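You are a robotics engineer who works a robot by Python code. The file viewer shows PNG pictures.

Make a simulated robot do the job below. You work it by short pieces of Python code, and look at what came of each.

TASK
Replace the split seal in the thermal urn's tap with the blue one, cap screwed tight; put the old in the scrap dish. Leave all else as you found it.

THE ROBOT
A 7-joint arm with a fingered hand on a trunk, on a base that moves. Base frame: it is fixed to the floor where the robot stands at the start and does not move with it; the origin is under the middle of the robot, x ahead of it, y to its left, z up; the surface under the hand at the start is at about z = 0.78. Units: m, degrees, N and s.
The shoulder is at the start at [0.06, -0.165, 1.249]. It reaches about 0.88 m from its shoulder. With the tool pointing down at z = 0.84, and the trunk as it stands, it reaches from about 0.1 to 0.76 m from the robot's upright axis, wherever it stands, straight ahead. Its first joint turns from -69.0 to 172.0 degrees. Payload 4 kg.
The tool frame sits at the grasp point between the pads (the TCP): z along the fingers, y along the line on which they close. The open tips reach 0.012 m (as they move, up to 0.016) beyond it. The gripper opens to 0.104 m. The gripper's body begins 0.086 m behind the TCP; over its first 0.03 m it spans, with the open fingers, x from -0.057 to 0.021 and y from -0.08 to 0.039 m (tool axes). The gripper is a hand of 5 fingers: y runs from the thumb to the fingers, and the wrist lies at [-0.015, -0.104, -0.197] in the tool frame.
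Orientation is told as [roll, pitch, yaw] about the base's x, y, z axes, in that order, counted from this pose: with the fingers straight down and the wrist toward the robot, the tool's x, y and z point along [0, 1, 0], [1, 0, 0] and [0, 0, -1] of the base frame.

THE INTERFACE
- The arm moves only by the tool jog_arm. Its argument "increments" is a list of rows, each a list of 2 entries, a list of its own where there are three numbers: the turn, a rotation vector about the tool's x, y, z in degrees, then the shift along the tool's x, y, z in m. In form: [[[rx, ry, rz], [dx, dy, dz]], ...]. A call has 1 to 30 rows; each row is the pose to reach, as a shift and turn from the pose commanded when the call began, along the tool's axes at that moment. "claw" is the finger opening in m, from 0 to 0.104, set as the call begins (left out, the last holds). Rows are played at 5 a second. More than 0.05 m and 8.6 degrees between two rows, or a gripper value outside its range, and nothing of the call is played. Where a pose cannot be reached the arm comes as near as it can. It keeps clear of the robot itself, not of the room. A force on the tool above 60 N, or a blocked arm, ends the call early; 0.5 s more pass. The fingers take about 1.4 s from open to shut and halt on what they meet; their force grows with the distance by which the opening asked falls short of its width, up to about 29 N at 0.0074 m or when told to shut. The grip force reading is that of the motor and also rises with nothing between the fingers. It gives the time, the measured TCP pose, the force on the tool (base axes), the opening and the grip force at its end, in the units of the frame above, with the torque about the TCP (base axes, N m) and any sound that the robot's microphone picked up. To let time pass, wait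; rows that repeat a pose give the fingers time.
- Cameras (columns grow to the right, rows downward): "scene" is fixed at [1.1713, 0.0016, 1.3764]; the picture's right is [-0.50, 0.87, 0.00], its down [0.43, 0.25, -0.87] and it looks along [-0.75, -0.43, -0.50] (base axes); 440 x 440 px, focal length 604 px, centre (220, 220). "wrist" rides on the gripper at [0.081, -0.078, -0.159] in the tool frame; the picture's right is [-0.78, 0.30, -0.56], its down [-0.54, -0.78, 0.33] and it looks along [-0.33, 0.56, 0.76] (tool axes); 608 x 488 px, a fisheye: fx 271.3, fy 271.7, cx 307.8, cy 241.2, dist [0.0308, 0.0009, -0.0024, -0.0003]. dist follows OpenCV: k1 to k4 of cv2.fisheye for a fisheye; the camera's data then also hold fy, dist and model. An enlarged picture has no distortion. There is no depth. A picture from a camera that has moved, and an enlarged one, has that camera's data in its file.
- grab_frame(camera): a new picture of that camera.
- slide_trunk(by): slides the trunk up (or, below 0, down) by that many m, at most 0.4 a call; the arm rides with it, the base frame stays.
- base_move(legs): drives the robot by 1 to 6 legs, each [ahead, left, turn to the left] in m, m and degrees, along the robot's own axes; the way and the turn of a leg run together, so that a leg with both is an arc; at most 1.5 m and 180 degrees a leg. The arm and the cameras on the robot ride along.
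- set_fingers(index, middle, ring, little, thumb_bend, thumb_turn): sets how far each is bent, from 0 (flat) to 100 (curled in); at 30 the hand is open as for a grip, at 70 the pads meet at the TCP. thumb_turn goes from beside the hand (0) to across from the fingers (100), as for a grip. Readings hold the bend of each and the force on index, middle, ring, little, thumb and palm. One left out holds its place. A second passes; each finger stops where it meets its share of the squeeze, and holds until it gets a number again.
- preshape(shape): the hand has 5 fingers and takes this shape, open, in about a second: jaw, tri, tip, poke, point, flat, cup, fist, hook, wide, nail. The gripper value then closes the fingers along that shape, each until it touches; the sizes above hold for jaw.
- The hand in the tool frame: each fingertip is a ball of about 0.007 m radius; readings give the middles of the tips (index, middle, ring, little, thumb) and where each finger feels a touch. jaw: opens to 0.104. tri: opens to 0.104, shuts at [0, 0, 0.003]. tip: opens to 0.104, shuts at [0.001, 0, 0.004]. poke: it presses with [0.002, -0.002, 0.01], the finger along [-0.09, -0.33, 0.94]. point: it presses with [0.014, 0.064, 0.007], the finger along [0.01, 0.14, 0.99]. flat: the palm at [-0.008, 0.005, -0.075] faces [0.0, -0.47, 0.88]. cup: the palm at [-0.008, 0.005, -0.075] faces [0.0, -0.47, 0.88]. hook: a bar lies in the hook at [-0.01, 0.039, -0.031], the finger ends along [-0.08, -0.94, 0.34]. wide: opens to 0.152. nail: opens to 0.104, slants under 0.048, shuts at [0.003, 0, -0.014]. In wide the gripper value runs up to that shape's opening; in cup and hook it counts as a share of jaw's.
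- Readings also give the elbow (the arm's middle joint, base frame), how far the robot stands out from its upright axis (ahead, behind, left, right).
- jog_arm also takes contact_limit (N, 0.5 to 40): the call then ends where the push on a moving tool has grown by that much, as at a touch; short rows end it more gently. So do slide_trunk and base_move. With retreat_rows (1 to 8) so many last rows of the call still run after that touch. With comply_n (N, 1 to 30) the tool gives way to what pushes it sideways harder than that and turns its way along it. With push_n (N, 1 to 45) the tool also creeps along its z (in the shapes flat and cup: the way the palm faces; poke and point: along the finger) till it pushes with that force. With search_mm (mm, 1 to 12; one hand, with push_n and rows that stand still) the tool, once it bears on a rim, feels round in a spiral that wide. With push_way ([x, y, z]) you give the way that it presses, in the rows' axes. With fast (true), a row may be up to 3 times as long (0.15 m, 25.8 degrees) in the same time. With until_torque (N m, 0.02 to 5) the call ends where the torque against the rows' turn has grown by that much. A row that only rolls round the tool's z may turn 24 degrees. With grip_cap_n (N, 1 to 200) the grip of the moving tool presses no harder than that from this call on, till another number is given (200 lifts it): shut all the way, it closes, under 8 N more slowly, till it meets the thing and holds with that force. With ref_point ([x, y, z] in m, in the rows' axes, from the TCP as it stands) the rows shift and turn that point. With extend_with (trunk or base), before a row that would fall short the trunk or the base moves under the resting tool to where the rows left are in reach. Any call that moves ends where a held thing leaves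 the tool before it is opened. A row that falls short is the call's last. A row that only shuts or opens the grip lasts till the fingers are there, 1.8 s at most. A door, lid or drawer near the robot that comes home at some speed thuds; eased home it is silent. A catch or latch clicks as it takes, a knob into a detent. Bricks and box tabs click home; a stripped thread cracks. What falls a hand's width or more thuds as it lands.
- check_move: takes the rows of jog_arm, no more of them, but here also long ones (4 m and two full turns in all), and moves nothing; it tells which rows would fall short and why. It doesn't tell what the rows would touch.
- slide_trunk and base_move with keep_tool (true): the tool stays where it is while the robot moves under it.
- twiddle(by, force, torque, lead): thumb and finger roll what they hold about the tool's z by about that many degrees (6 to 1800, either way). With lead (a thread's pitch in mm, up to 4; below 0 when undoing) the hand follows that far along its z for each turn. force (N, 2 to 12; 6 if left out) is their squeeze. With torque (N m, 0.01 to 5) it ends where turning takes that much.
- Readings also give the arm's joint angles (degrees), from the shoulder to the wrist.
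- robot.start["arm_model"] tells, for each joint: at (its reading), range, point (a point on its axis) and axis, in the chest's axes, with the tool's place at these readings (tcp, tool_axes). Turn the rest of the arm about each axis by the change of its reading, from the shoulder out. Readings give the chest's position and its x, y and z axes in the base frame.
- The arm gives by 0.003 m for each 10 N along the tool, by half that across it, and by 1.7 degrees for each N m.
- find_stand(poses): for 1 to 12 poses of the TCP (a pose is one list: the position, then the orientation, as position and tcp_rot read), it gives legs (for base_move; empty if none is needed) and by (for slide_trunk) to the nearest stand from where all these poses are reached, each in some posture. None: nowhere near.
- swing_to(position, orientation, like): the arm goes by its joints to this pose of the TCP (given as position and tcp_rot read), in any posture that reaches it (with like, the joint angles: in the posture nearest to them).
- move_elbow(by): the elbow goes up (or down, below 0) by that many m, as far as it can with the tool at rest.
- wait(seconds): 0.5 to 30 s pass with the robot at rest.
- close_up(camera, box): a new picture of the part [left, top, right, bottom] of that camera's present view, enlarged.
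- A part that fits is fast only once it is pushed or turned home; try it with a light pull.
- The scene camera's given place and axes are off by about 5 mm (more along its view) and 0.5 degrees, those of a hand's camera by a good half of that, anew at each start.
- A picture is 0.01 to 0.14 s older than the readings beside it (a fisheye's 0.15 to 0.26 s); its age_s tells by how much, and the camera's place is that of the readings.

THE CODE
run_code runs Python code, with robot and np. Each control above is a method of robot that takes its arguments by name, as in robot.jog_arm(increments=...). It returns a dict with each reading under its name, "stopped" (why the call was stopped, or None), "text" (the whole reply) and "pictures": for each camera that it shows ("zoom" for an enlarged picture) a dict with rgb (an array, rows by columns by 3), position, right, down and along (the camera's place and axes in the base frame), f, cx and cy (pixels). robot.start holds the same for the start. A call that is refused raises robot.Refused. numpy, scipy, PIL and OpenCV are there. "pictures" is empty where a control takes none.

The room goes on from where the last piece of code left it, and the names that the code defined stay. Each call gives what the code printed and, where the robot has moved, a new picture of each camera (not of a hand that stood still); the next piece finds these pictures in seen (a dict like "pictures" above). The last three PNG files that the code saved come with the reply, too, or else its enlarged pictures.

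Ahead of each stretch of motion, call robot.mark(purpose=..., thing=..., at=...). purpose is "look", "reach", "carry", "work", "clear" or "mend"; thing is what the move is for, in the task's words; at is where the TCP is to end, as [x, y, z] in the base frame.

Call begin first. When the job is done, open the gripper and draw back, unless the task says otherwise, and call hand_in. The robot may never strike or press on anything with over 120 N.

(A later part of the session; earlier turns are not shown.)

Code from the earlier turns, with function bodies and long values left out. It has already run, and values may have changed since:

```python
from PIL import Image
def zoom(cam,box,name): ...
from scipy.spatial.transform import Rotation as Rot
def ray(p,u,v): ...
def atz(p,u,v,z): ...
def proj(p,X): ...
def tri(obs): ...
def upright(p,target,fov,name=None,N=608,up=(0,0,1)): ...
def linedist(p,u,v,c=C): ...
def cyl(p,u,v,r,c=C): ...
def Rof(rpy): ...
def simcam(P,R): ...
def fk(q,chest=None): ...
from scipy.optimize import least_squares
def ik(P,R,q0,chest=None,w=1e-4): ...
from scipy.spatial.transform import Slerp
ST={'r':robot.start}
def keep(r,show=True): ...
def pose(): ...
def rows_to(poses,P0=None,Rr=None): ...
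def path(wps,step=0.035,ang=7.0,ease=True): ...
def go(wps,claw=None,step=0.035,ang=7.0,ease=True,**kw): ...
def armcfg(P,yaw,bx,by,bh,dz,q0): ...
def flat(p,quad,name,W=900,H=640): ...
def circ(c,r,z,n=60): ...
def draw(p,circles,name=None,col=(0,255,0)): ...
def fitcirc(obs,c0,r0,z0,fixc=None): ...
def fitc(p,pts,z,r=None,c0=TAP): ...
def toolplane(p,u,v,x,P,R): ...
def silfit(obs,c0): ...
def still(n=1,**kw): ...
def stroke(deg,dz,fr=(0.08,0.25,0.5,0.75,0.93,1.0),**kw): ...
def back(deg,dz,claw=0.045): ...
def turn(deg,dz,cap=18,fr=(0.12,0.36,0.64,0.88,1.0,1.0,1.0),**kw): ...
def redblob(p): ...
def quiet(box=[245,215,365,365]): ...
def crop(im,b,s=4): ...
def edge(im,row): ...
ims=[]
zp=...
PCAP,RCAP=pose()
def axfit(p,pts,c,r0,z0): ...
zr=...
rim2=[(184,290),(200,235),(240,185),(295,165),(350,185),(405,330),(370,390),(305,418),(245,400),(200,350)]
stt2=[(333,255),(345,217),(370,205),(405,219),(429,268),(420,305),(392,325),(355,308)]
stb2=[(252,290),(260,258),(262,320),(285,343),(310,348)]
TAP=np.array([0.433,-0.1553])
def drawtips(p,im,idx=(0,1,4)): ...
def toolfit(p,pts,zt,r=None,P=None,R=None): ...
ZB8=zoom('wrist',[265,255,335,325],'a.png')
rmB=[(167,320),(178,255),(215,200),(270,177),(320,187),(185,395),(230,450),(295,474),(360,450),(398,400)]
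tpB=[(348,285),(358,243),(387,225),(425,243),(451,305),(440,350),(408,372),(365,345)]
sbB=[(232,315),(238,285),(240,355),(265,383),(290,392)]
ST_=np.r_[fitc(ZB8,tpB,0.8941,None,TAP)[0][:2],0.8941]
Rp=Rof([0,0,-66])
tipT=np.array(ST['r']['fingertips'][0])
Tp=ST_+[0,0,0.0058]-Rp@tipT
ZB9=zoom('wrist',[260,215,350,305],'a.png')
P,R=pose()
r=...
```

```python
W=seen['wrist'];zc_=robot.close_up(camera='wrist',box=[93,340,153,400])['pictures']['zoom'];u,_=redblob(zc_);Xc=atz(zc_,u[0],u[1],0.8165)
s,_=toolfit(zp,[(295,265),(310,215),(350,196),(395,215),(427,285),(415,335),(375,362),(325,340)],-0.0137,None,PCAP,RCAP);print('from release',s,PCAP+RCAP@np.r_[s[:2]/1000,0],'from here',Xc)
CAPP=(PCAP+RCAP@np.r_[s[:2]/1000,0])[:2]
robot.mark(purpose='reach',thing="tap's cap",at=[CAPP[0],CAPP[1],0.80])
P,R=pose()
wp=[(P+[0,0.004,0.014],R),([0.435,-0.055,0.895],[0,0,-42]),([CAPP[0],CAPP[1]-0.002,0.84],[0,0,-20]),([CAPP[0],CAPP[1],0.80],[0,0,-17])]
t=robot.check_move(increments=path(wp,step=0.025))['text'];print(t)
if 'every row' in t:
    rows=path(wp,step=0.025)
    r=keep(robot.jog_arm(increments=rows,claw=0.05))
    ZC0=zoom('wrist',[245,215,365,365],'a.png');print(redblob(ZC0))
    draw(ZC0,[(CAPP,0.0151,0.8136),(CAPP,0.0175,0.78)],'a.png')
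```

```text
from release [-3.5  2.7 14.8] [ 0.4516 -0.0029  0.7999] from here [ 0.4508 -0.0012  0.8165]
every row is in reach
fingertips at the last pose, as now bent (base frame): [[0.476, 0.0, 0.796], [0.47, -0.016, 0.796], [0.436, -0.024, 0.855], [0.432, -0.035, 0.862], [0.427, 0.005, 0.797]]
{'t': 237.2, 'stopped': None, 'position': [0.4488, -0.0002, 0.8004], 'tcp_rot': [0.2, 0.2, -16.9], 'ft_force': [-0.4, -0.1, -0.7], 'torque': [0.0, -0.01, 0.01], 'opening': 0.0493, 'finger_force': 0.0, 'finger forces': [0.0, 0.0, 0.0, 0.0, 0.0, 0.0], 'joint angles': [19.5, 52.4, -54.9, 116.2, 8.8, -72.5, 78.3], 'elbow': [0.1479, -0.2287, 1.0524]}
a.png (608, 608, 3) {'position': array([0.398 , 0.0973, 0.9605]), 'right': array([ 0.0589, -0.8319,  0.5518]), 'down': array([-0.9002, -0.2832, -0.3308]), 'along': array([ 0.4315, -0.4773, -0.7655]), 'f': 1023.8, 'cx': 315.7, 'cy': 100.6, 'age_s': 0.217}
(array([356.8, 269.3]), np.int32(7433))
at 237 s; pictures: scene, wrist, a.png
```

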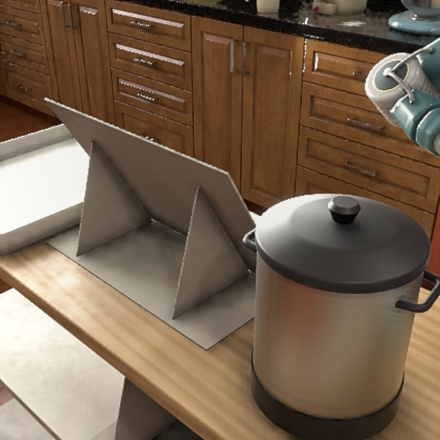

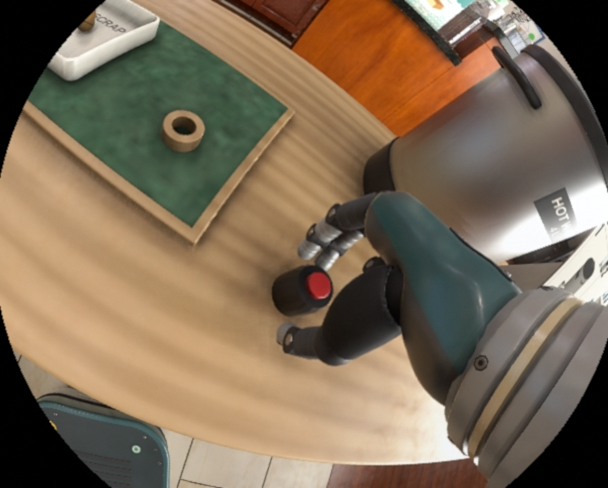

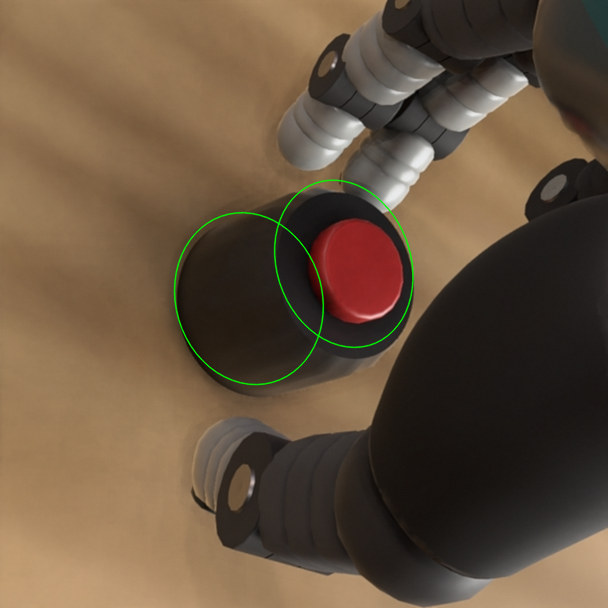

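```python
r=still(2,claw=0.0,grip_cap_n=18);print(r['fingertips'],r.get('touch'),r.get('mean force'))
ZC1=quiet();PC1,RC1=pose();print(redblob(ZC1))
TAP=np.array([0.433,-0.1538]);Ri=Rof([0,0,-17]);T=np.r_[TAP,0.922]-Ri@np.array([-0.0015,0.0012,0])
robot.mark(purpose='carry',thing="tap's cap",at=[T[0],T[1],0.89])
P,R=pose()
wp=[(P+[-0.002,-0.003,0.035],R),([0.432,-0.065,0.915],[0,0,-17]),([0.430,-0.13,0.934],[0,0,-17]),(T,[0,0,-17])]
t=robot.check_move(increments=path(wp,step=0.028))['text'];print(t)
if 'every row' in t and min(r['finger forces'][i] for i in (0,1,4))>2:
    r=go(wp,step=0.028);print(r['fingertips'],r.get('touch'))
    ZC2=zoom('wrist',[245,215,365,365],'a.png');print(redblob(ZC2))
    ZC3=zoom('wrist',[245,260,325,340],'b.png')
```

```text
{'t': 238.7, 'stopped': None, 'position': [0.4494, -0.0011, 0.7996], 'tcp_rot': [0.2, 0.3, -16.9], 'ft_force': [-0.3, -0.5, 0.8], 'torque': [0.04, 0.02, 0.01], 'opening': 0.0261, 'finger_force': 16.1, 'finger forces': [7.6, 6.3, 0.0, 0.1, 14.5, 0.0], 'joint angles': [19.6, 52.5, -54.9, 116.2, 9.0, -72.6, 78.2], 'elbow': [0.1479, -0.2287, 1.0524]}
[[0.0085, 0.0188, 0.0048], [-0.0093, 0.019, 0.0032], [-0.0247, -0.0066, -0.0577], [-0.0352, -0.0082, -0.0646], [-0.0001, -0.0232, 0.0027]] [[0.0073, 0.0139, 0.0049], [-0.0073, 0.0153, 0.0043], None, None, [-0.0007, -0.0185, 0.0034]] [0.14, 0.04, -0.11]
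(array([354., 285.]), np.int32(7708))
every row is in reach
fingertips at the last pose, as now bent (base frame): [[0.454, -0.149, 0.919], [0.449, -0.166, 0.919], [0.42, -0.173, 0.981], [0.415, -0.184, 0.987], [0.411, -0.146, 0.92]]
{'t': 241.3, 'stopped': None, 'position': [0.4343, -0.1529, 0.9218], 'tcp_rot': [0.0, -0.1, -16.8], 'ft_force': [0.3, 0.7, -1.0], 'torque': [-0.01, 0.02, 0.02], 'opening': 0.0243, 'finger_force': 18.3, 'finger forces': [8.7, 7.9, 0.1, 0.1, 16.6, 0.0], 'joint angles': [18.1, 87.0, -43.6, 124.6, 34.5, -54.7, 73.9], 'elbow': [0.0853, -0.3061, 1.2327]}
[[0.0095, 0.0187, 0.0045], [-0.0093, 0.019, 0.0032], [-0.025, -0.005, -0.0655], [-0.037, -0.0051, -0.0717], [-0.0001, -0.0232, 0.0027]] [[0.0081, 0.0139, 0.0048], [-0.0081, 0.0144, 0.0037], None, None, [0.0002, -0.0179, 0.0033]]
a.png (608, 608, 3) {'position': array([ 0.3829, -0.0535,  1.0808]), 'right': array([ 0.0577, -0.8289,  0.5564]), 'down': array([-0.8989, -0.2856, -0.3322]), 'along': array([ 0.4342, -0.481 , -0.7616]), 'f': 1023.8, 'cx': 315.7, 'cy': 100.6, 'age_s': 0.221}
(array([353.1, 281.4]), np.int32(7674))
b.png (608, 608, 3) {'position': array([ 0.3829, -0.0535,  1.0808]), 'right': array([ 0.0577, -0.8289,  0.5564]), 'down': array([-0.8989, -0.2856, -0.3322]), 'along': array([ 0.4342, -0.481 , -0.7616]), 'f': 1923.3, 'cx': 476.3, 'cy': -133.5, 'age_s': 0.221}
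at 241 s; pictures: scene, wrist, a.png, b.png
```

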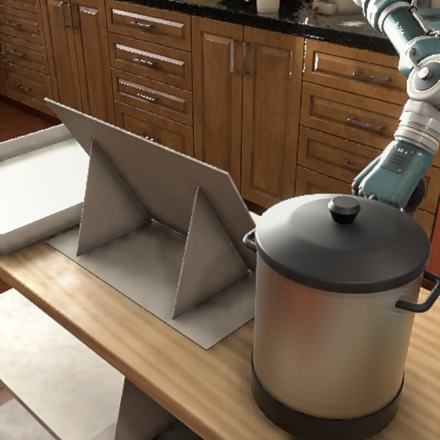

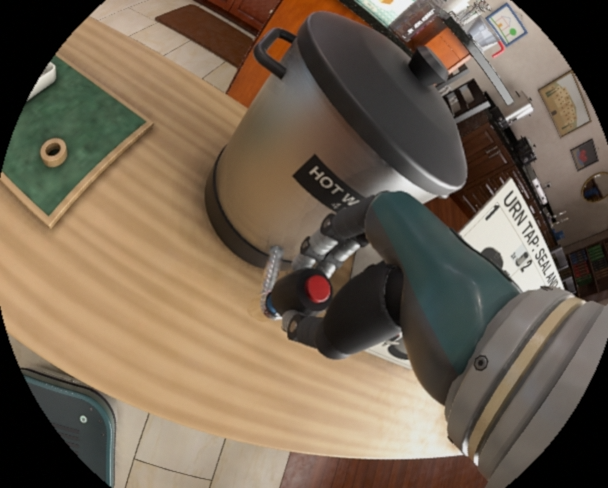

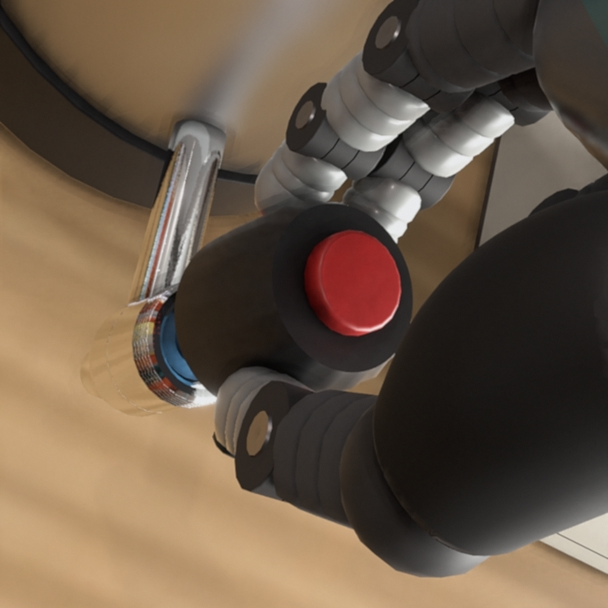

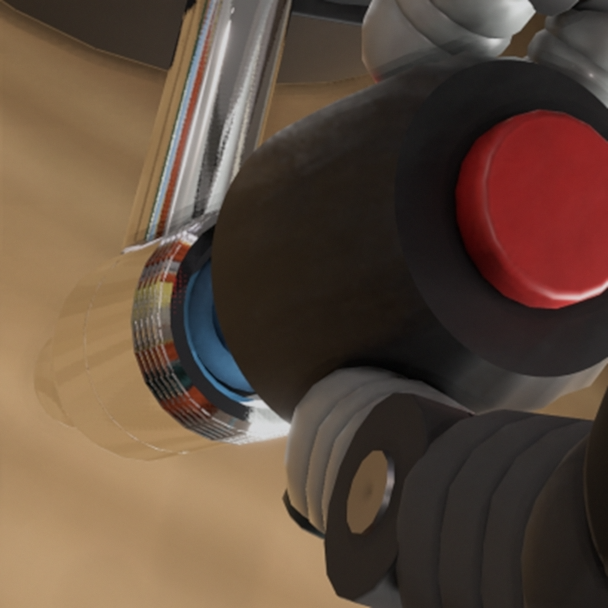

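```python
P,R=pose()
ct=[(273,280),(285,232),(325,203),(375,215),(405,260),(411,310),(390,360),(345,372),(295,340)]
cb=[(212,260),(222,205),(250,160),(218,315),(245,372),(285,420)]
rm=[(170,310),(178,268),(200,236),(178,355),(200,395),(240,420)]
print('top',toolfit(ZC2,ct,-0.0138));print('bottom',toolfit(ZC3,cb,0.0198),toolfit(ZC3,cb,0.0198,0.0175))
print('rim',toolfit(ZC3,rm,P[2]-0.878),toolfit(ZC3,rm,P[2]-0.878,0.0131),fitc(ZC3,rm,0.878,0.0131,TAP))
# reference: cap while it was still threaded (level), and on the table
print('ref table top',toolfit(ZC0,[(280,270),(292,220),(330,192),(380,205),(410,255),(405,325),(355,359),(300,330)],-0.0134,None,np.array([0.4488,-0.0002,0.8004]),Rof([0.2,0.2,-16.9])),
 toolfit(ZC0,[(178,300),(186,255),(210,228),(186,345),(215,382),(255,396)],0.0202,0.0175,np.array([0.4488,-0.0002,0.8004]),Rof([0.2,0.2,-16.9])))
Image.fromarray(drawtips(ZC2,draw(ZC2,[((P+R@np.array([-0.0004,-0.0004,0]))[:2],0.0151,P[2]+0.0138),((P+R@np.array([-0.0004,-0.0004,0]))[:2],0.0175,P[2]-0.0198),(TAP,0.0131,0.878)]))).save('a.png')
```

```text
top (array([-1.6, -1.5, 15.1]), 0.44)
bottom (array([-2.7, -1.3, 17.6]), 0.23) (array([-2.5, -1.4]), 0.23)
rim (array([-4.1, -1.3, 12.3]), 0.13) (array([-4.9, -0.7]), 0.32) (array([ 0.4323, -0.1574]), np.float64(0.0003))
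ref table top (array([-3.1,  1.8, 15. ]), 0.61) (array([-2.8,  1.8]), 0.55)
at 241 s; pictures: a.png
```

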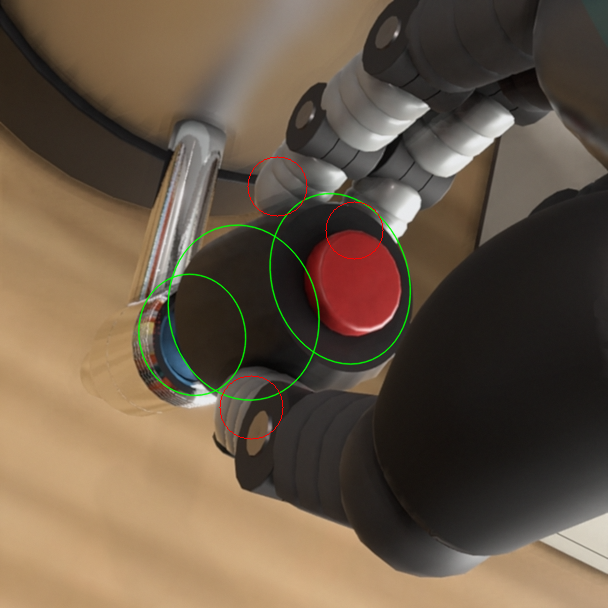

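```python
CB=[-0.0025,-0.0014,0.0198]
rows=[[[0,1.6*f,0],[-0.002*f,0.0004*f,z]] for f,z in ((0.5,0.004),(1,0.010),(1,0.017))]
r=keep(robot.jog_arm(increments=rows,ref_point=CB))
ZC4=zoom('wrist',[245,260,325,340],'b.png')
P,R=pose()
r=keep(robot.jog_arm(increments=rows_to([(P+[0,0,-z],R) for z in (0.003,0.006,0.0085,0.011,0.0135,0.016,0.018)]),contact_limit=2.5));print(r['text'])
ZC5=zoom('wrist',[245,215,365,365],'a.png');print(redblob(ZC5))
Image.fromarray(np.hstack([crop(ims[0],(105,220,245,410)),crop(ZC5['rgb'],(105,220,245,410))])).save('c.png')
```

```text
{'t': 242.3, 'stopped': None, 'position': [0.4321, -0.1556, 0.906], 'tcp_rot': [1.5, 0.2, -16.9], 'ft_force': [-0.2, -0.1, -0.3], 'torque': [0.01, -0.02, -0.02], 'opening': 0.0243, 'finger_force': 17.5, 'finger forces': [8.7, 8.0, 0.1, 0.0, 16.6, 0.1], 'joint angles': [16.4, 87.0, -44.8, 123.1, 32.6, -51.1, 75.7], 'elbow': [0.0815, -0.3064, 1.2274]}
b.png (608, 608, 3) {'position': array([ 0.3788, -0.0593,  1.0681]), 'right': array([ 0.0555, -0.8399,  0.5398]), 'down': array([-0.897 , -0.2794, -0.3426]), 'along': array([ 0.4386, -0.4652, -0.769 ]), 'f': 1923.3, 'cx': 476.3, 'cy': -133.5, 'age_s': 0.209}
{'t': 244.2, 'stopped': "stopped in row 7: the force on the tool changed by as much as was asked; the commanded pose now lies on the row's line, as far along as the tool got", 'position': [0.4341, -0.1542, 0.8912], 'tcp_rot': [1.5, 0.1, -16.8], 'ft_force': [2.6, 1.2, 0.0], 'torque': [0.01, -0.05, -0.01], 'opening': 0.023, 'finger_force': 18.2, 'finger forces': [10.3, 7.5, 0.0, 0.0, 16.5, 0.0], 'joint angles': [15.6, 85.2, -45.4, 121.6, 30.4, -50.4, 76.2], 'elbow': [0.0879, -0.3039, 1.2201]}
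t: 244.2
position: [0.4341, -0.1542, 0.8912]
tcp_rot: [1.5, 0.1, -16.8]
ft_force: [2.6, 1.2, 0.0]
torque: [0.01, -0.05, -0.01]
opening: 0.023
finger_force: 18.2
shape: tri
bend: [60.0, 61.0, 100.0, 100.0, 58.0, 100.0]
finger forces: [10.3, 7.5, 0.0, 0.0, 16.5, 0.0]
fingertips: [[0.0093, 0.0178, 0.0053], [-0.0093, 0.019, 0.0032], [-0.025, -0.005, -0.0655], [-0.037, -0.0051, -0.0717], [-0.0001, -0.0232, 0.0027]]
touch: [[0.0074, 0.0145, 0.0052], [-0.007, 0.014, 0.0034], -, -, [-0.0001, -0.0175, 0.0036]]
joint angles: [15.6, 85.2, -45.4, 121.6, 30.4, -50.4, 76.2]
elbow: [0.0879, -0.3039, 1.2201]
joints allow a turn about the tool's z of: [120.0, -30.0]
trunk travel left (down, up): [-0.751, 0.159]
robot x, y, heading: [-0.0003, 0.1992, -0.4]
stands out: [0.489, 0.24, 0.24, 0.576]
chest position: [0.0034, 0.1924, 1.2555]
chest axes: [[1.0, -0.0015, -0.0016], [0.0015, 1.0, 0.0035], [0.0016, -0.0035, 1.0]]
stopped in row 7: the force on the tool changed by as much as was asked; the commanded pose now lies on the row's line, as far along as the tool got
a.png (608, 608, 3) {'position': array([ 0.382 , -0.0582,  1.0533]), 'right': array([ 0.0526, -0.8419,  0.537 ]), 'down': array([-0.8962, -0.277 , -0.3466]), 'along': array([ 0.4407, -0.463 , -0.7691]), 'f': 1023.8, 'cx': 315.7, 'cy': 100.6, 'age_s': 0.222}
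(array([350.9, 282.3]), np.int32(7769))
at 244 s; pictures: scene, wrist, b.png, a.png, c.png
```

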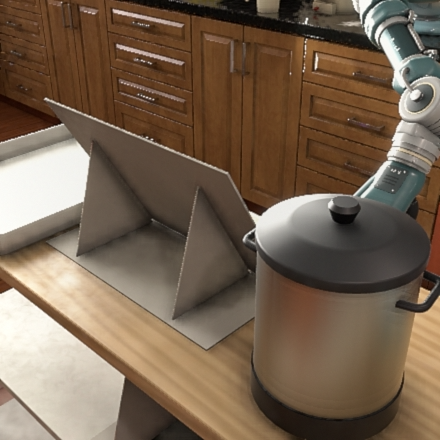

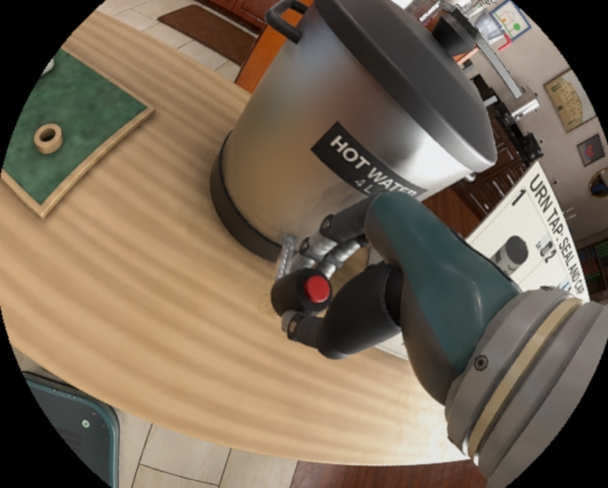

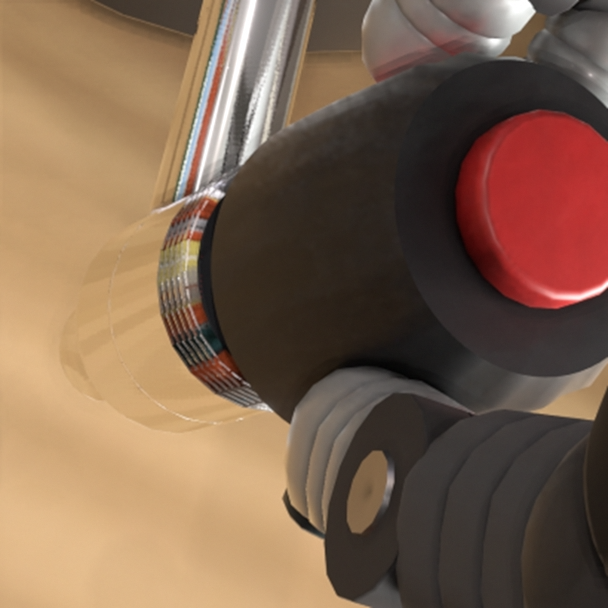

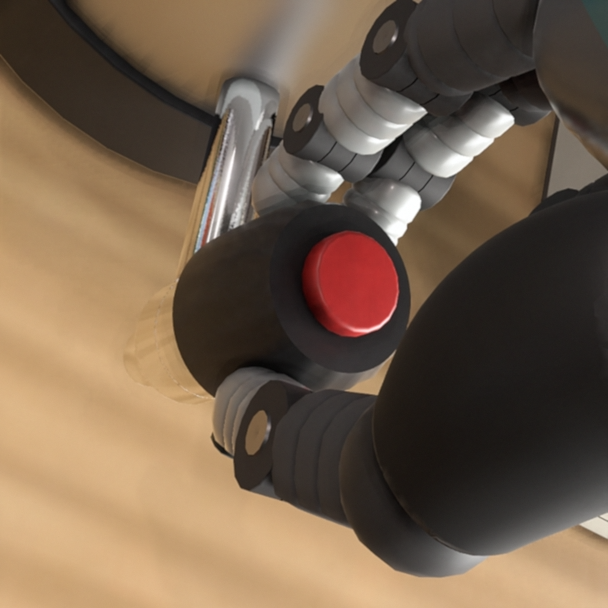

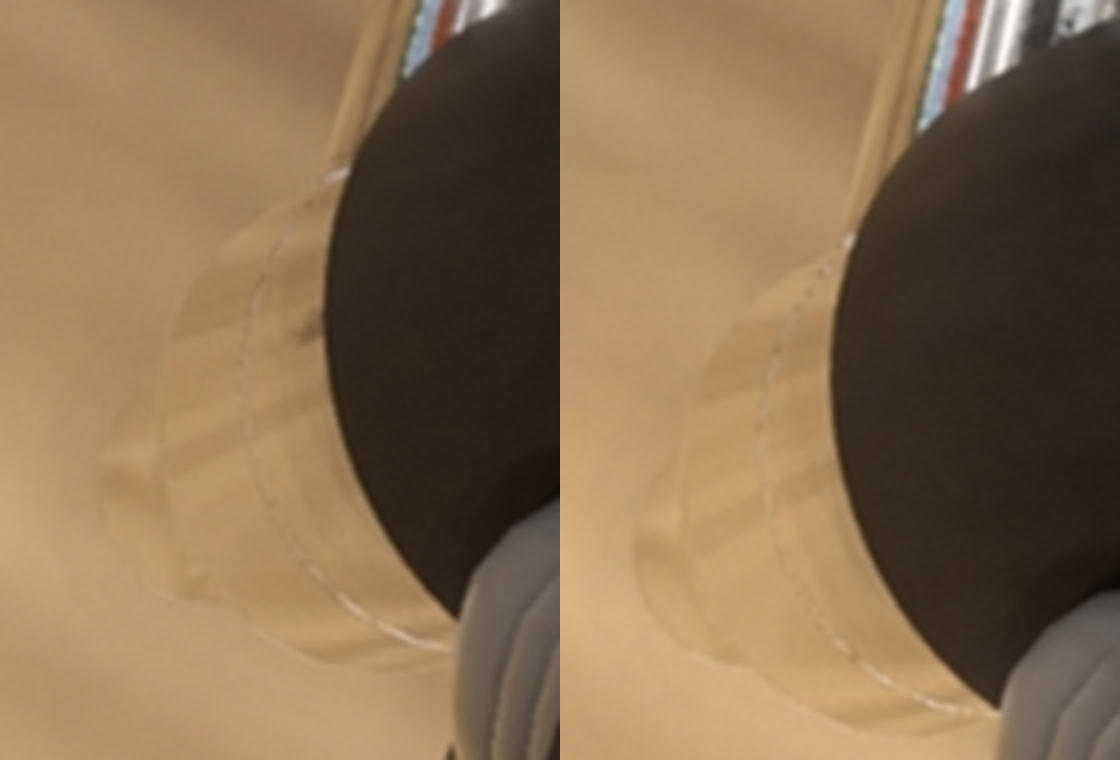

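```python
robot.mark(purpose='work',thing="tap's cap",at=[0.433,-0.154,0.888])
P,R=pose();Cc=P+R@np.array([-0.001,-0.001,0.004]);print(Cc)
poses=[]
for f in (0.05,0.16,0.3,0.45,0.6,0.75,0.9,1.0,1.0,1.0):
    Rz=Rot.from_euler('z',-68*f,degrees=True).as_matrix()
    poses.append((Cc+Rz@(P-Cc)+np.array([0.0004,0.0002,0]),Rz@R))
rows=rows_to(poses);t=robot.check_move(increments=rows)['text'];print(t)
if 'every row' in t:
    r=keep(robot.jog_arm(increments=rows,push_n=3,until_torque=0.35));print(r['text'])
    ZC6=zoom('wrist',[245,215,365,365],'a.png');print(redblob(ZC6))
```

```text
[ 0.4329 -0.1548  0.8872]
every row is in reach
fingertips at the last pose, as now bent (base frame): [[0.444, -0.173, 0.887], [0.426, -0.176, 0.888], [0.406, -0.155, 0.957], [0.394, -0.155, 0.962], [0.431, -0.133, 0.889]]
{'t': 246.5, 'stopped': None, 'position': [0.4349, -0.1551, 0.8907], 'tcp_rot': [1.8, 0.4, -84.8], 'ft_force': [1.1, 2.0, 3.7], 'torque': [0.0, 0.02, 0.03], 'opening': 0.0249, 'finger_force': 18.1, 'finger forces': [10.1, 8.2, 0.1, 0.1, 18.0, 0.1], 'joint angles': [23.3, 57.8, -38.8, 114.8, 26.1, -111.4, 119.4], 'elbow': [0.1493, -0.2475, 1.0868]}
t: 246.5
position: [0.4349, -0.1551, 0.8907]
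tcp_rot: [1.8, 0.4, -84.8]
ft_force: [1.1, 2.0, 3.7]
mean force: [1.69, 2.36, 2.64]
torque: [0.0, 0.02, 0.03]
opening: 0.0249
finger_force: 18.1
shape: tri
bend: [62.0, 61.0, 100.0, 100.0, 58.0, 100.0]
finger forces: [10.1, 8.2, 0.1, 0.1, 18.0, 0.1]
fingertips: [[0.0084, 0.0171, 0.0038], [-0.0093, 0.019, 0.0032], [-0.025, -0.005, -0.0655], [-0.037, -0.0051, -0.0717], [0.0001, -0.0235, 0.0031]]
touch: [[0.0069, 0.0123, 0.0048], [-0.007, 0.0142, 0.0038], -, -, [-0.0016, -0.0203, 0.003]]
joint angles: [23.3, 57.8, -38.8, 114.8, 26.1, -111.4, 119.4]
elbow: [0.1493, -0.2475, 1.0868]
joints allow a turn about the tool's z of: [50.0, -100.0]
trunk travel left (down, up): [-0.751, 0.159]
robot x, y, heading: [-0.0003, 0.1991, -0.4]
stands out: [0.461, 0.24, 0.24, 0.529]
chest position: [0.0025, 0.1942, 1.2557]
chest axes: [[1.0, -0.0016, -0.0018], [0.0016, 1.0, 0.0027], [0.0018, -0.0027, 1.0]]
a.png (608, 608, 3) {'position': array([ 0.5045, -0.0731,  1.0533]), 'right': array([-0.7619, -0.3698,  0.5316]), 'down': array([-0.5935,  0.7272, -0.3447]), 'along': array([-0.2592, -0.5782, -0.7737]), 'f': 1023.8, 'cx': 315.7, 'cy': 100.6, 'age_s': 0.2}
(array([354.4, 285.9]), np.int32(7121))
at 247 s; pictures: scene, wrist, a.png
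```

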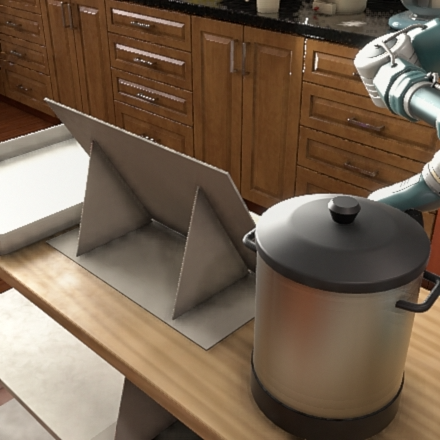

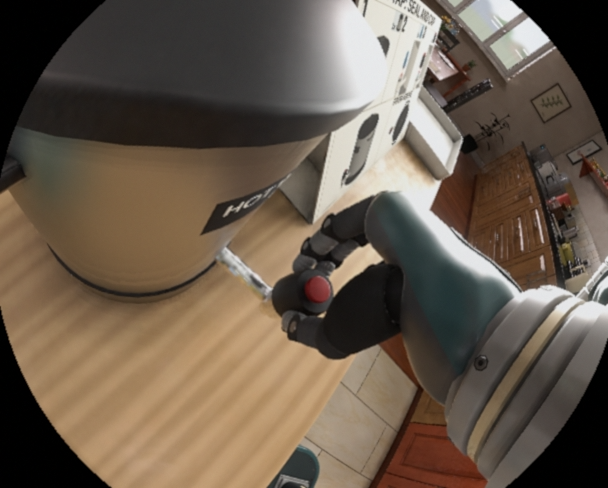

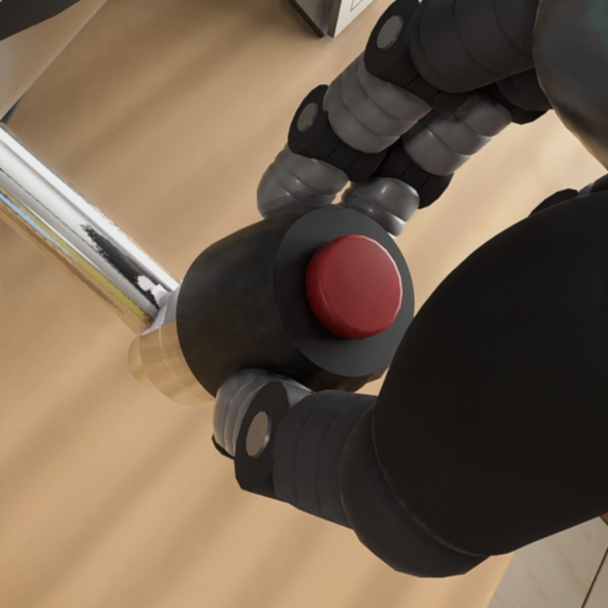

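```python
AX=np.array([0.4331,-0.1535]);REF=[-0.0008,0.0008,0]
P,R=pose();Re=Rof([0,0,-15]);T=np.r_[AX,0.8885]-Re@np.array(REF)
sl=Slerp([0,1],Rot.from_matrix([R,Re]))
rows=rows_to([(P,R)]+[(P+(T-P)*f,sl(f).as_matrix()) for f in (0.06,0.17,0.28,0.39,0.5,0.61,0.72,0.83,0.94,1.0)])
r=keep(robot.jog_arm(increments=rows,claw=0.042))
z=quiet();print(redblob(z));ZS0=z
ims=[z['rgb']]
TIN=68
r=turn(70,0.0006,fr=(0.12,0.38,0.68,0.91,1.0,1.0,1.0),until_torque=0.3);TIN+=70
z=quiet();ims.append(z['rgb']);print(redblob(z))
if not r['stopped']:
    back(-70,-0.0004,claw=0.042);z=quiet();ims.append(z['rgb']);print(redblob(z),ST['r']['position'])
Image.fromarray(np.hstack(ims)).save('a.png')
```

```text
{'t': 250.9, 'stopped': None, 'position': [0.432, -0.1538, 0.8862], 'tcp_rot': [-0.4, 0.1, -15.1], 'ft_force': [-0.3, 0.1, -0.1], 'torque': [0.0, 0.03, 0.0], 'opening': 0.0411, 'finger_force': 0.0, 'finger forces': [0.0, 0.0, 0.0, 0.0, 0.0, 0.0], 'joint angles': [12.7, 84.1, -42.9, 121.5, 29.2, -51.4, 73.8], 'elbow': [0.0868, -0.3036, 1.2107]}
(array([373.5, 261.7]), np.int32(7738))
{'t': 253.4, 'stopped': None, 'position': [0.4336, -0.1538, 0.8867], 'tcp_rot': [-0.2, -0.3, -85.5], 'mean force': [5.15, -0.14, 0.29], 'torque': [0.0, 0.04, 0.08], 'opening': 0.0263, 'finger forces': [9.9, 7.1, 0.1, 0.0, 15.7, 0.1]} [[0.0095, 0.021, 0.0044], [-0.008, 0.0205, 0.0034], [0.0005, -0.0219, 0.0024]] []
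(array([370.5, 268.5]), np.int32(6730))
(array([371.5, 260.7]), np.int32(7689)) [0.4313, -0.154, 0.8879]
at 257 s; pictures: scene, wrist, a.png
```

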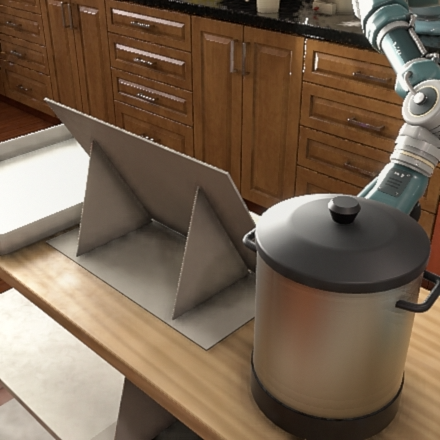

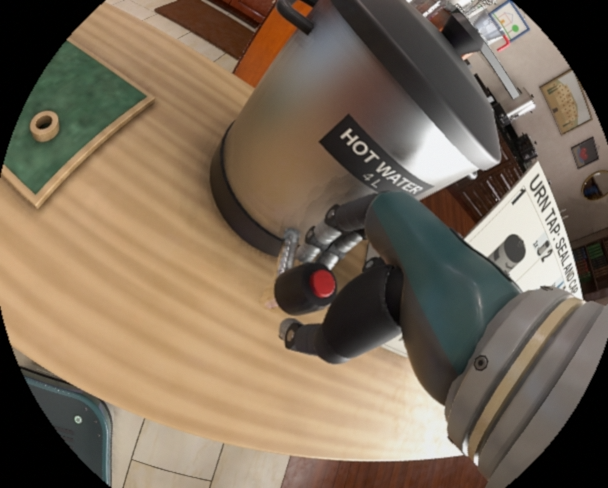

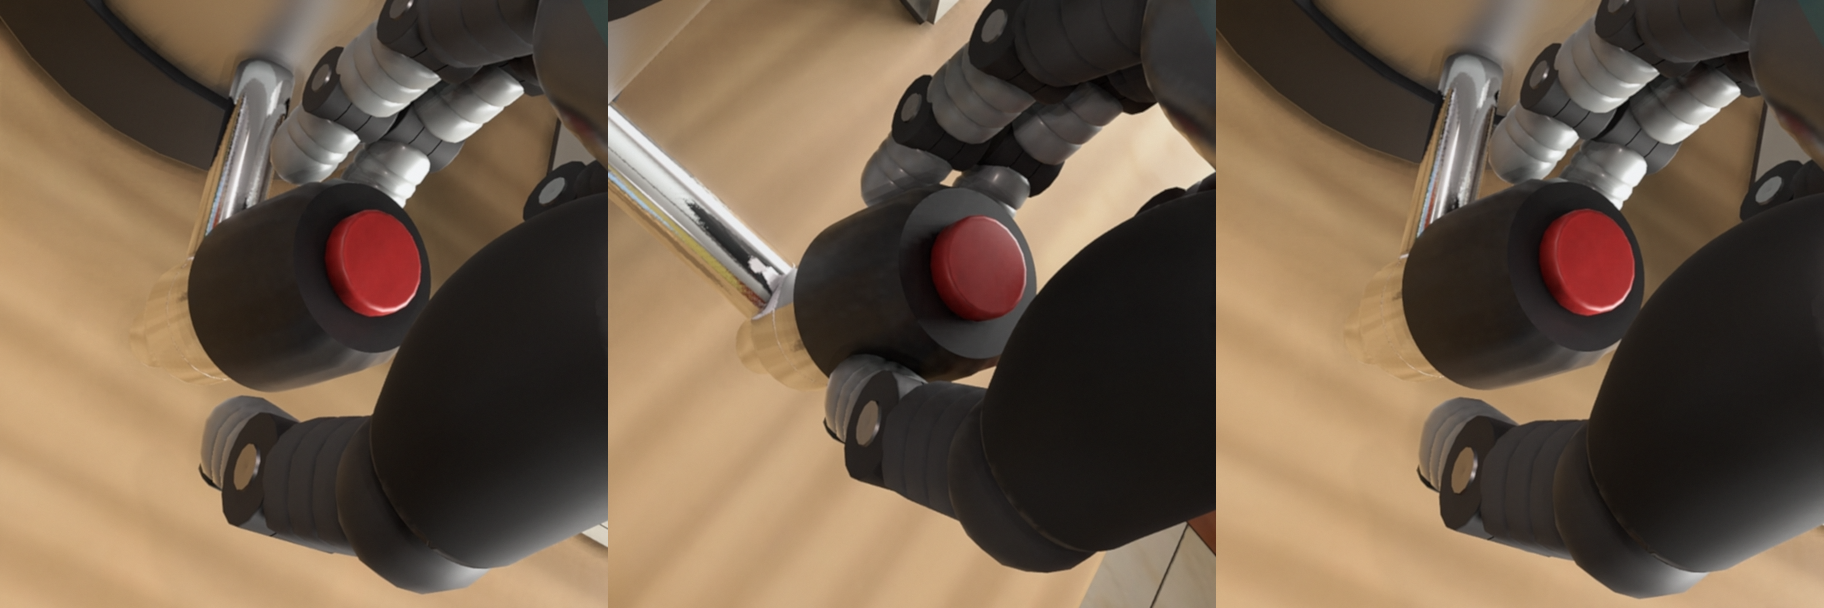

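```python
def back2(deg,dz,shift_base,claw=0.042):
    s=pose()[1].T@np.r_[shift_base,0]
    rows=[[[0,0,0],[0,0,0]]]+[[[0,0,deg*f],[s[0]*f,s[1]*f,dz*f]] for f in (0.18,0.52,0.85,1.0)]
    return keep(robot.jog_arm(increments=rows,ref_point=REF,claw=claw),False)
keep(robot.jog_arm(increments=[[[0,0,0],[0.0005,0.0018,-0.0008]]]),False)
def gapim(z):return crop(z['rgb'],(105,220,245,410),2)
gaps=[]
def screw(n):
    global TIN
    for k in range(n):
        r=turn(70,0.0005,fr=(0.12,0.38,0.68,0.91,1.0,1.0,1.0),until_torque=0.22);TIN+=70
        if r['stopped']:print('STOP',TIN,r['text']);return r
        F=np.array(r['mean force'])
        if np.hypot(*F[:2])>5.5 or abs(r['torque'][2])>0.15:print('check',TIN);return r
        back2(-70,-0.0003,np.clip(F[:2]*0.00015,-0.0007,0.0007))
        z=quiet();gaps.append(gapim(z));print('  ',TIN,redblob(z)[0],ST['r']['position'])
    return r
screw(6)
Image.fromarray(np.hstack([gapim(ZS0)]+gaps)).save('a.png')
```

```text
{'t': 259.4, 'stopped': None, 'position': [0.4348, -0.154, 0.8864], 'tcp_rot': [-0.5, -0.2, -85.1], 'mean force': [-2.06, -0.92, -0.01], 'torque': [0.02, -0.02, 0.05], 'opening': 0.0269, 'finger forces': [8.1, 8.0, 0.1, 0.0, 15.3, 0.0]} [[0.0086, 0.0205, 0.0042], [-0.0094, 0.0202, 0.0045], [-0.0007, -0.0217, 0.0027]] []
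   208 [366.3 267.5] [0.4321, -0.155, 0.8871]
{'t': 264.2, 'stopped': None, 'position': [0.4338, -0.1553, 0.8869], 'tcp_rot': [0.0, -0.1, -85.0], 'mean force': [-0.73, -2.56, 0.81], 'torque': [-0.01, -0.01, 0.06], 'opening': 0.0271, 'finger forces': [9.6, 8.4, 0.1, 0.0, 15.7, 0.1]} [[0.009, 0.021, 0.0049], [-0.0102, 0.0194, 0.0038], [-0.001, -0.0203, 0.0026]] []
   278 [368.3 273.7] [0.4337, -0.155, 0.887]
{'t': 268.9, 'stopped': None, 'position': [0.4347, -0.155, 0.8861], 'tcp_rot': [-0.2, -0.4, -85.2], 'mean force': [0.23, -2.84, 0.17], 'torque': [0.03, -0.01, 0.03], 'opening': 0.0274, 'finger forces': [8.9, 8.7, 0.1, 0.1, 14.7, 0.0]} [[0.0074, 0.0186, 0.0043], [-0.0107, 0.0189, 0.0038], [-0.0008, -0.0233, 0.0024]] []
   348 [361.5 269.7] [0.4315, -0.1548, 0.8862]
{'t': 273.8, 'stopped': None, 'position': [0.4331, -0.1553, 0.8869], 'tcp_rot': [-0.3, -0.2, -84.9], 'mean force': [-1.52, -0.43, 1.8], 'torque': [0.04, -0.03, 0.02], 'opening': 0.0257, 'finger forces': [10.4, 8.9, 0.0, 0.0, 18.1, 0.0]} [[0.009, 0.0191, 0.0043], [-0.0079, 0.0197, 0.0038], [-0.0007, -0.022, 0.0025]] []
   418 [365.9 270.2] [0.4338, -0.1538, 0.886]
{'t': 278.7, 'stopped': None, 'position': [0.4343, -0.1538, 0.8862], 'tcp_rot': [-0.2, -0.3, -85.3], 'mean force': [3.21, -0.21, -0.42], 'torque': [0.0, 0.04, 0.02], 'opening': 0.0263, 'finger forces': [9.5, 8.2, 0.0, 0.0, 16.0, 0.1]} [[0.0082, 0.0187, 0.0035], [-0.0091, 0.0192, 0.0038], [-0.0006, -0.0227, 0.0032]] []
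   488 [363.2 283. ] [0.4342, -0.1533, 0.8866]
{'t': 283.6, 'stopped': None, 'position': [0.4357, -0.1559, 0.8873], 'tcp_rot': [-0.1, -0.4, -85.3], 'mean force': [2.83, -0.67, 0.37], 'torque': [0.02, -0.01, 0.05], 'opening': 0.0247, 'finger forces': [8.8, 8.6, 0.1, 0.0, 15.6, 0.1]} [[0.0089, 0.0185, 0.0037], [-0.0091, 0.0201, 0.0039], [-0.0004, -0.0225, 0.0027]] []
   558 [368.6 274.1] [0.4338, -0.1541, 0.8855]
at 286 s; pictures: scene, wrist, a.png
```

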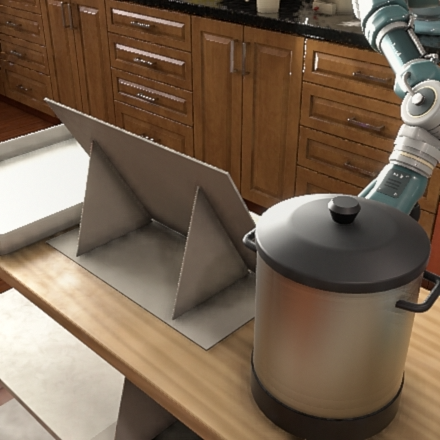

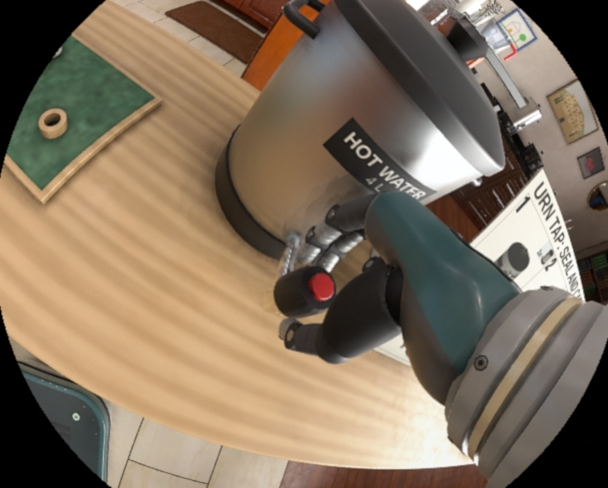

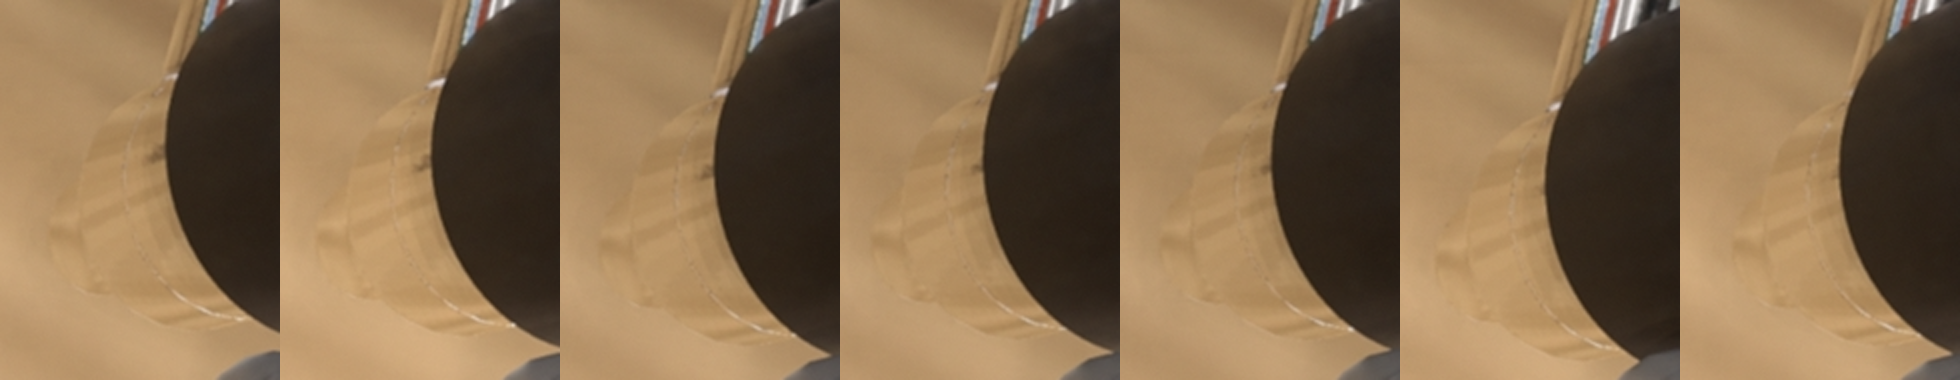

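```python
gaps=[]
screw(6)
Image.fromarray(np.hstack(gaps)).save('a.png')
```

```text
{'t': 288.8, 'stopped': None, 'position': [0.4339, -0.1539, 0.8859], 'tcp_rot': [-0.2, -0.1, -85.0], 'mean force': [-1.37, 0.01, -0.02], 'torque': [0.04, 0.04, 0.01], 'opening': 0.0277, 'finger forces': [6.3, 8.6, 0.1, 0.0, 16.2, 0.0]} [[0.0077, 0.019, 0.0031], [-0.0093, 0.0224, 0.0031], [-0.0003, -0.0211, 0.0023]] []
   628 [362.2 275.4] [0.4337, -0.1548, 0.8856]
{'t': 293.4, 'stopped': None, 'position': [0.4339, -0.1552, 0.886], 'tcp_rot': [-0.4, -0.2, -85.1], 'mean force': [-2.8, -0.7, 1.52], 'torque': [-0.02, -0.01, 0.01], 'opening': 0.0268, 'finger forces': [9.6, 8.9, 0.1, 0.1, 17.2, 0.1]} [[0.0089, 0.0186, 0.0036], [-0.0086, 0.0191, 0.002], [-0.0009, -0.022, 0.0024]] []
   698 [351.1 278.3] [0.4355, -0.1555, 0.8863]
{'t': 298.0, 'stopped': None, 'position': [0.4337, -0.1581, 0.8866], 'tcp_rot': [-0.1, -0.6, -85.2], 'mean force': [-3.93, -2.2, 1.42], 'torque': [0.0, 0.04, 0.03], 'opening': 0.0257, 'finger forces': [8.5, 8.7, 0.0, 0.1, 16.0, 0.1]} [[0.009, 0.0179, 0.0033], [-0.0091, 0.0176, 0.0035], [-0.0018, -0.0239, 0.0015]] []
   768 [355.6 271.5] [0.4332, -0.1559, 0.8867]
{'t': 303.3, 'stopped': None, 'position': [0.4334, -0.1541, 0.8862], 'tcp_rot': [-0.3, -0.5, -85.3], 'mean force': [-3.76, 0.49, -0.62], 'torque': [0.02, -0.01, 0.03], 'opening': 0.0237, 'finger forces': [8.0, 9.6, 0.0, 0.0, 18.0, 0.1]} [[0.0087, 0.0184, 0.0038], [-0.0083, 0.0194, 0.004], [-0.002, -0.0216, 0.0029]] []
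   838 [358.4 264.6] [0.4317, -0.1543, 0.8859]
{'t': 307.9, 'stopped': None, 'position': [0.4327, -0.1543, 0.8862], 'tcp_rot': [-0.4, -0.2, -84.9], 'mean force': [1.14, 1.05, -0.18], 'torque': [0.04, 0.02, 0.01], 'opening': 0.0247, 'finger forces': [7.9, 9.0, 0.0, 0.0, 17.8, 0.1]} [[0.009, 0.0191, 0.0035], [-0.0078, 0.0196, 0.0039], [-0.0009, -0.0217, 0.0032]] []
   908 [353.7 273.6] [0.4329, -0.1552, 0.8855]
{'t': 312.6, 'stopped': None, 'position': [0.4342, -0.1552, 0.8858], 'tcp_rot': [-0.3, -0.3, -85.1], 'mean force': [-3.1, 1.36, -0.3], 'torque': [0.02, 0.02, 0.04], 'opening': 0.0244, 'finger forces': [8.9, 7.7, 0.1, 0.1, 17.5, 0.1]} [[0.0097, 0.0203, 0.0042], [-0.0091, 0.0199, 0.0031], [-0.0012, -0.0212, 0.003]] []
   978 [354.8 268.5] [0.4327, -0.1551, 0.8855]
at 316 s; pictures: scene, wrist, a.png
```

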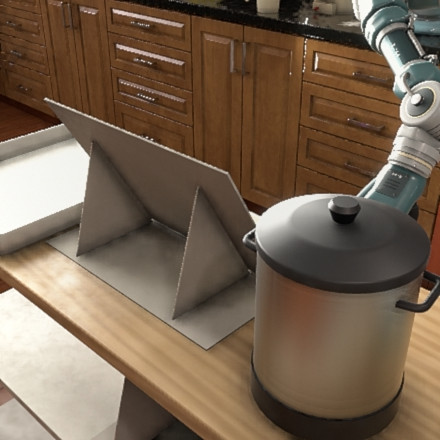

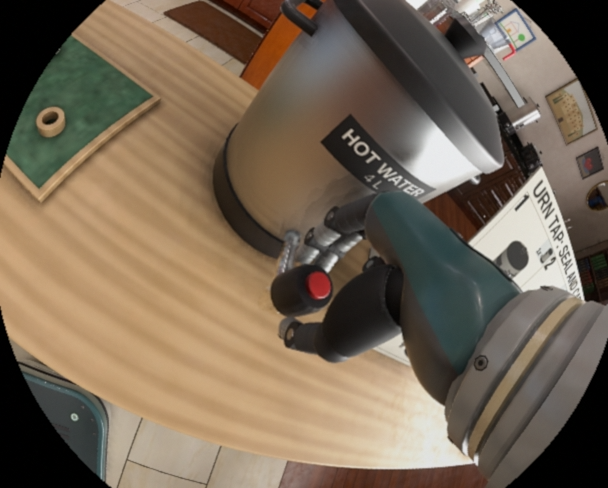

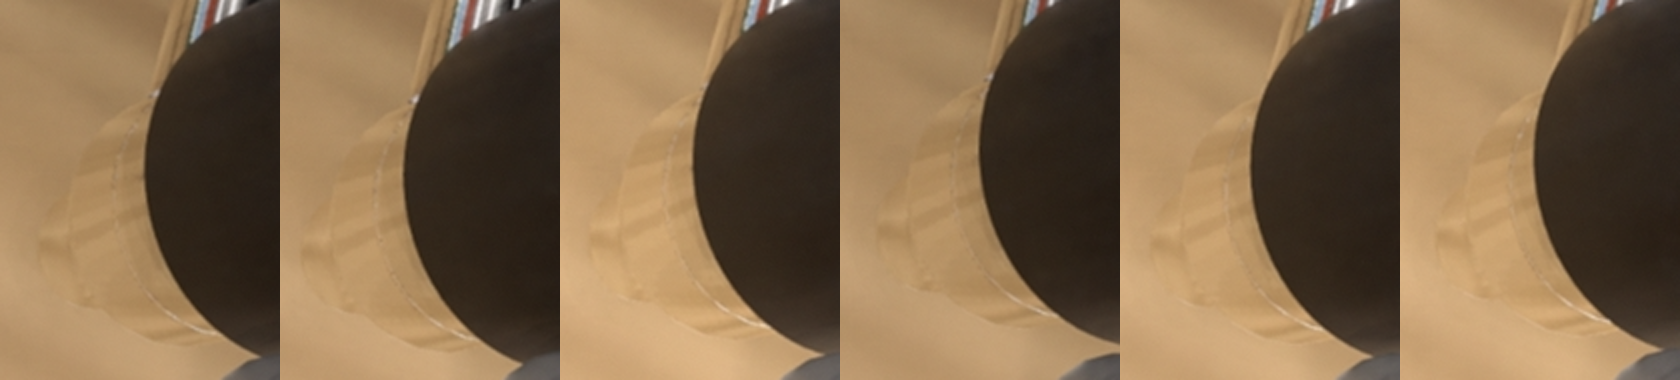

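```python
FR=tuple(np.r_[np.linspace(0.08,1,10),1,1])
r=turn(70,0.0004,cap=22,fr=FR,until_torque=0.2);print(r['text'])
if not r['stopped'] and abs(r['torque'][2])<0.1:
    TIN+=70;F=np.array(r['mean force'])
    back2(-70,-0.0003,np.clip(F[:2]*0.00015,-0.0007,0.0007))
    r=turn(70,0.0004,cap=22,fr=FR,until_torque=0.2);print(r['text'])
print(TIN)
ZT0=zoom('wrist',[245,215,365,365],'a.png')
```

```text
{'t': 319.1, 'stopped': None, 'position': [0.4328, -0.1545, 0.8846], 'tcp_rot': [-0.5, -0.2, -85.3], 'mean force': [-4.42, 1.14, 0.85], 'torque': [-0.01, 0.0, 0.04], 'opening': 0.0231, 'finger forces': [9.5, 10.3, 0.0, 0.0, 21.6, 0.0]} [[0.0088, 0.0195, 0.0043], [-0.0102, 0.0193, 0.0043], [-0.0012, -0.0219, 0.0031]] []
t: 319.1
position: [0.4328, -0.1545, 0.8846]
tcp_rot: [-0.5, -0.2, -85.3]
ft_force: [-4.1, 1.8, 0.5]
mean force: [-4.42, 1.14, 0.85]
torque: [-0.01, 0.0, 0.04]
opening: 0.0231
finger_force: 21.7
shape: tri
bend: [60.0, 61.0, 100.0, 100.0, 62.0, 100.0]
finger forces: [9.5, 10.3, 0.0, 0.0, 21.6, 0.0]
fingertips: [[0.0088, 0.0195, 0.0043], [-0.0102, 0.0193, 0.0043], [-0.0253, -0.0054, -0.0652], [-0.0371, -0.0048, -0.0715], [-0.0012, -0.0219, 0.0031]]
touch: [[0.0068, 0.0177, 0.0049], [-0.0075, 0.0157, 0.005], -, -, [-0.001, -0.0163, 0.0028]]
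joint angles: [20.1, 52.8, -33.2, 113.1, 21.3, -115.1, 113.9]
elbow: [0.1506, -0.2347, 1.0601]
joints allow a turn about the tool's z of: [50.0, -100.0]
trunk travel left (down, up): [-0.748, 0.162]
robot x, y, heading: [-0.0004, 0.1991, -0.4]
stands out: [0.464, 0.24, 0.24, 0.514]
chest position: [0.0019, 0.1926, 1.2537]
chest axes: [[1.0, -0.002, -0.0008], [0.002, 1.0, 0.0029], [0.0008, -0.0029, 1.0]]
{'t': 325.0, 'stopped': None, 'position': [0.433, -0.1543, 0.8846], 'tcp_rot': [-0.3, -0.2, -85.3], 'mean force': [-2.25, 2.35, 0.85], 'torque': [0.0, 0.01, 0.03], 'opening': 0.0254, 'finger forces': [10.2, 8.2, 0.0, 0.0, 20.8, 0.1]} [[0.0087, 0.0193, 0.0042], [-0.009, 0.0189, 0.0034], [-0.0005, -0.0207, 0.0036]] []
t: 325.0
position: [0.433, -0.1543, 0.8846]
tcp_rot: [-0.3, -0.2, -85.3]
ft_force: [-1.6, 2.5, -0.3]
mean force: [-2.25, 2.35, 0.85]
torque: [0.0, 0.01, 0.03]
opening: 0.0254
finger_force: 21.9
shape: tri
bend: [60.0, 61.0, 100.0, 100.0, 59.0, 100.0]
finger forces: [10.2, 8.2, 0.0, 0.0, 20.8, 0.1]
fingertips: [[0.0087, 0.0193, 0.0042], [-0.009, 0.0189, 0.0034], [-0.0254, -0.0046, -0.0641], [-0.0377, -0.0058, -0.0702], [-0.0005, -0.0207, 0.0036]]
touch: [[0.0093, 0.0163, 0.0035], [-0.0064, 0.0151, 0.0034], -, -, [0.0004, -0.0162, 0.0028]]
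joint angles: [19.7, 52.8, -32.7, 113.3, 21.1, -115.3, 113.7]
elbow: [0.146, -0.233, 1.056]
joints allow a turn about the tool's z of: [50.0, -100.0]
trunk travel left (down, up): [-0.75, 0.16]
robot x, y, heading: [-0.0004, 0.1992, -0.4]
stands out: [0.463, 0.24, 0.24, 0.514]
chest position: [0.0015, 0.1927, 1.2545]
chest axes: [[1.0, -0.0017, -0.0013], [0.0017, 1.0, 0.0028], [0.0013, -0.0028, 1.0]]
1048
a.png (608, 608, 3) {'position': array([ 0.5066, -0.0701,  1.0434]), 'right': array([-0.746 , -0.3569,  0.5623]), 'down': array([-0.5989,  0.7288, -0.3321]), 'along': array([-0.2912, -0.5845, -0.7573]), 'f': 1023.8, 'cx': 315.7, 'cy': 100.6, 'age_s': 0.203}
at 325 s; pictures: scene, wrist, a.png
```

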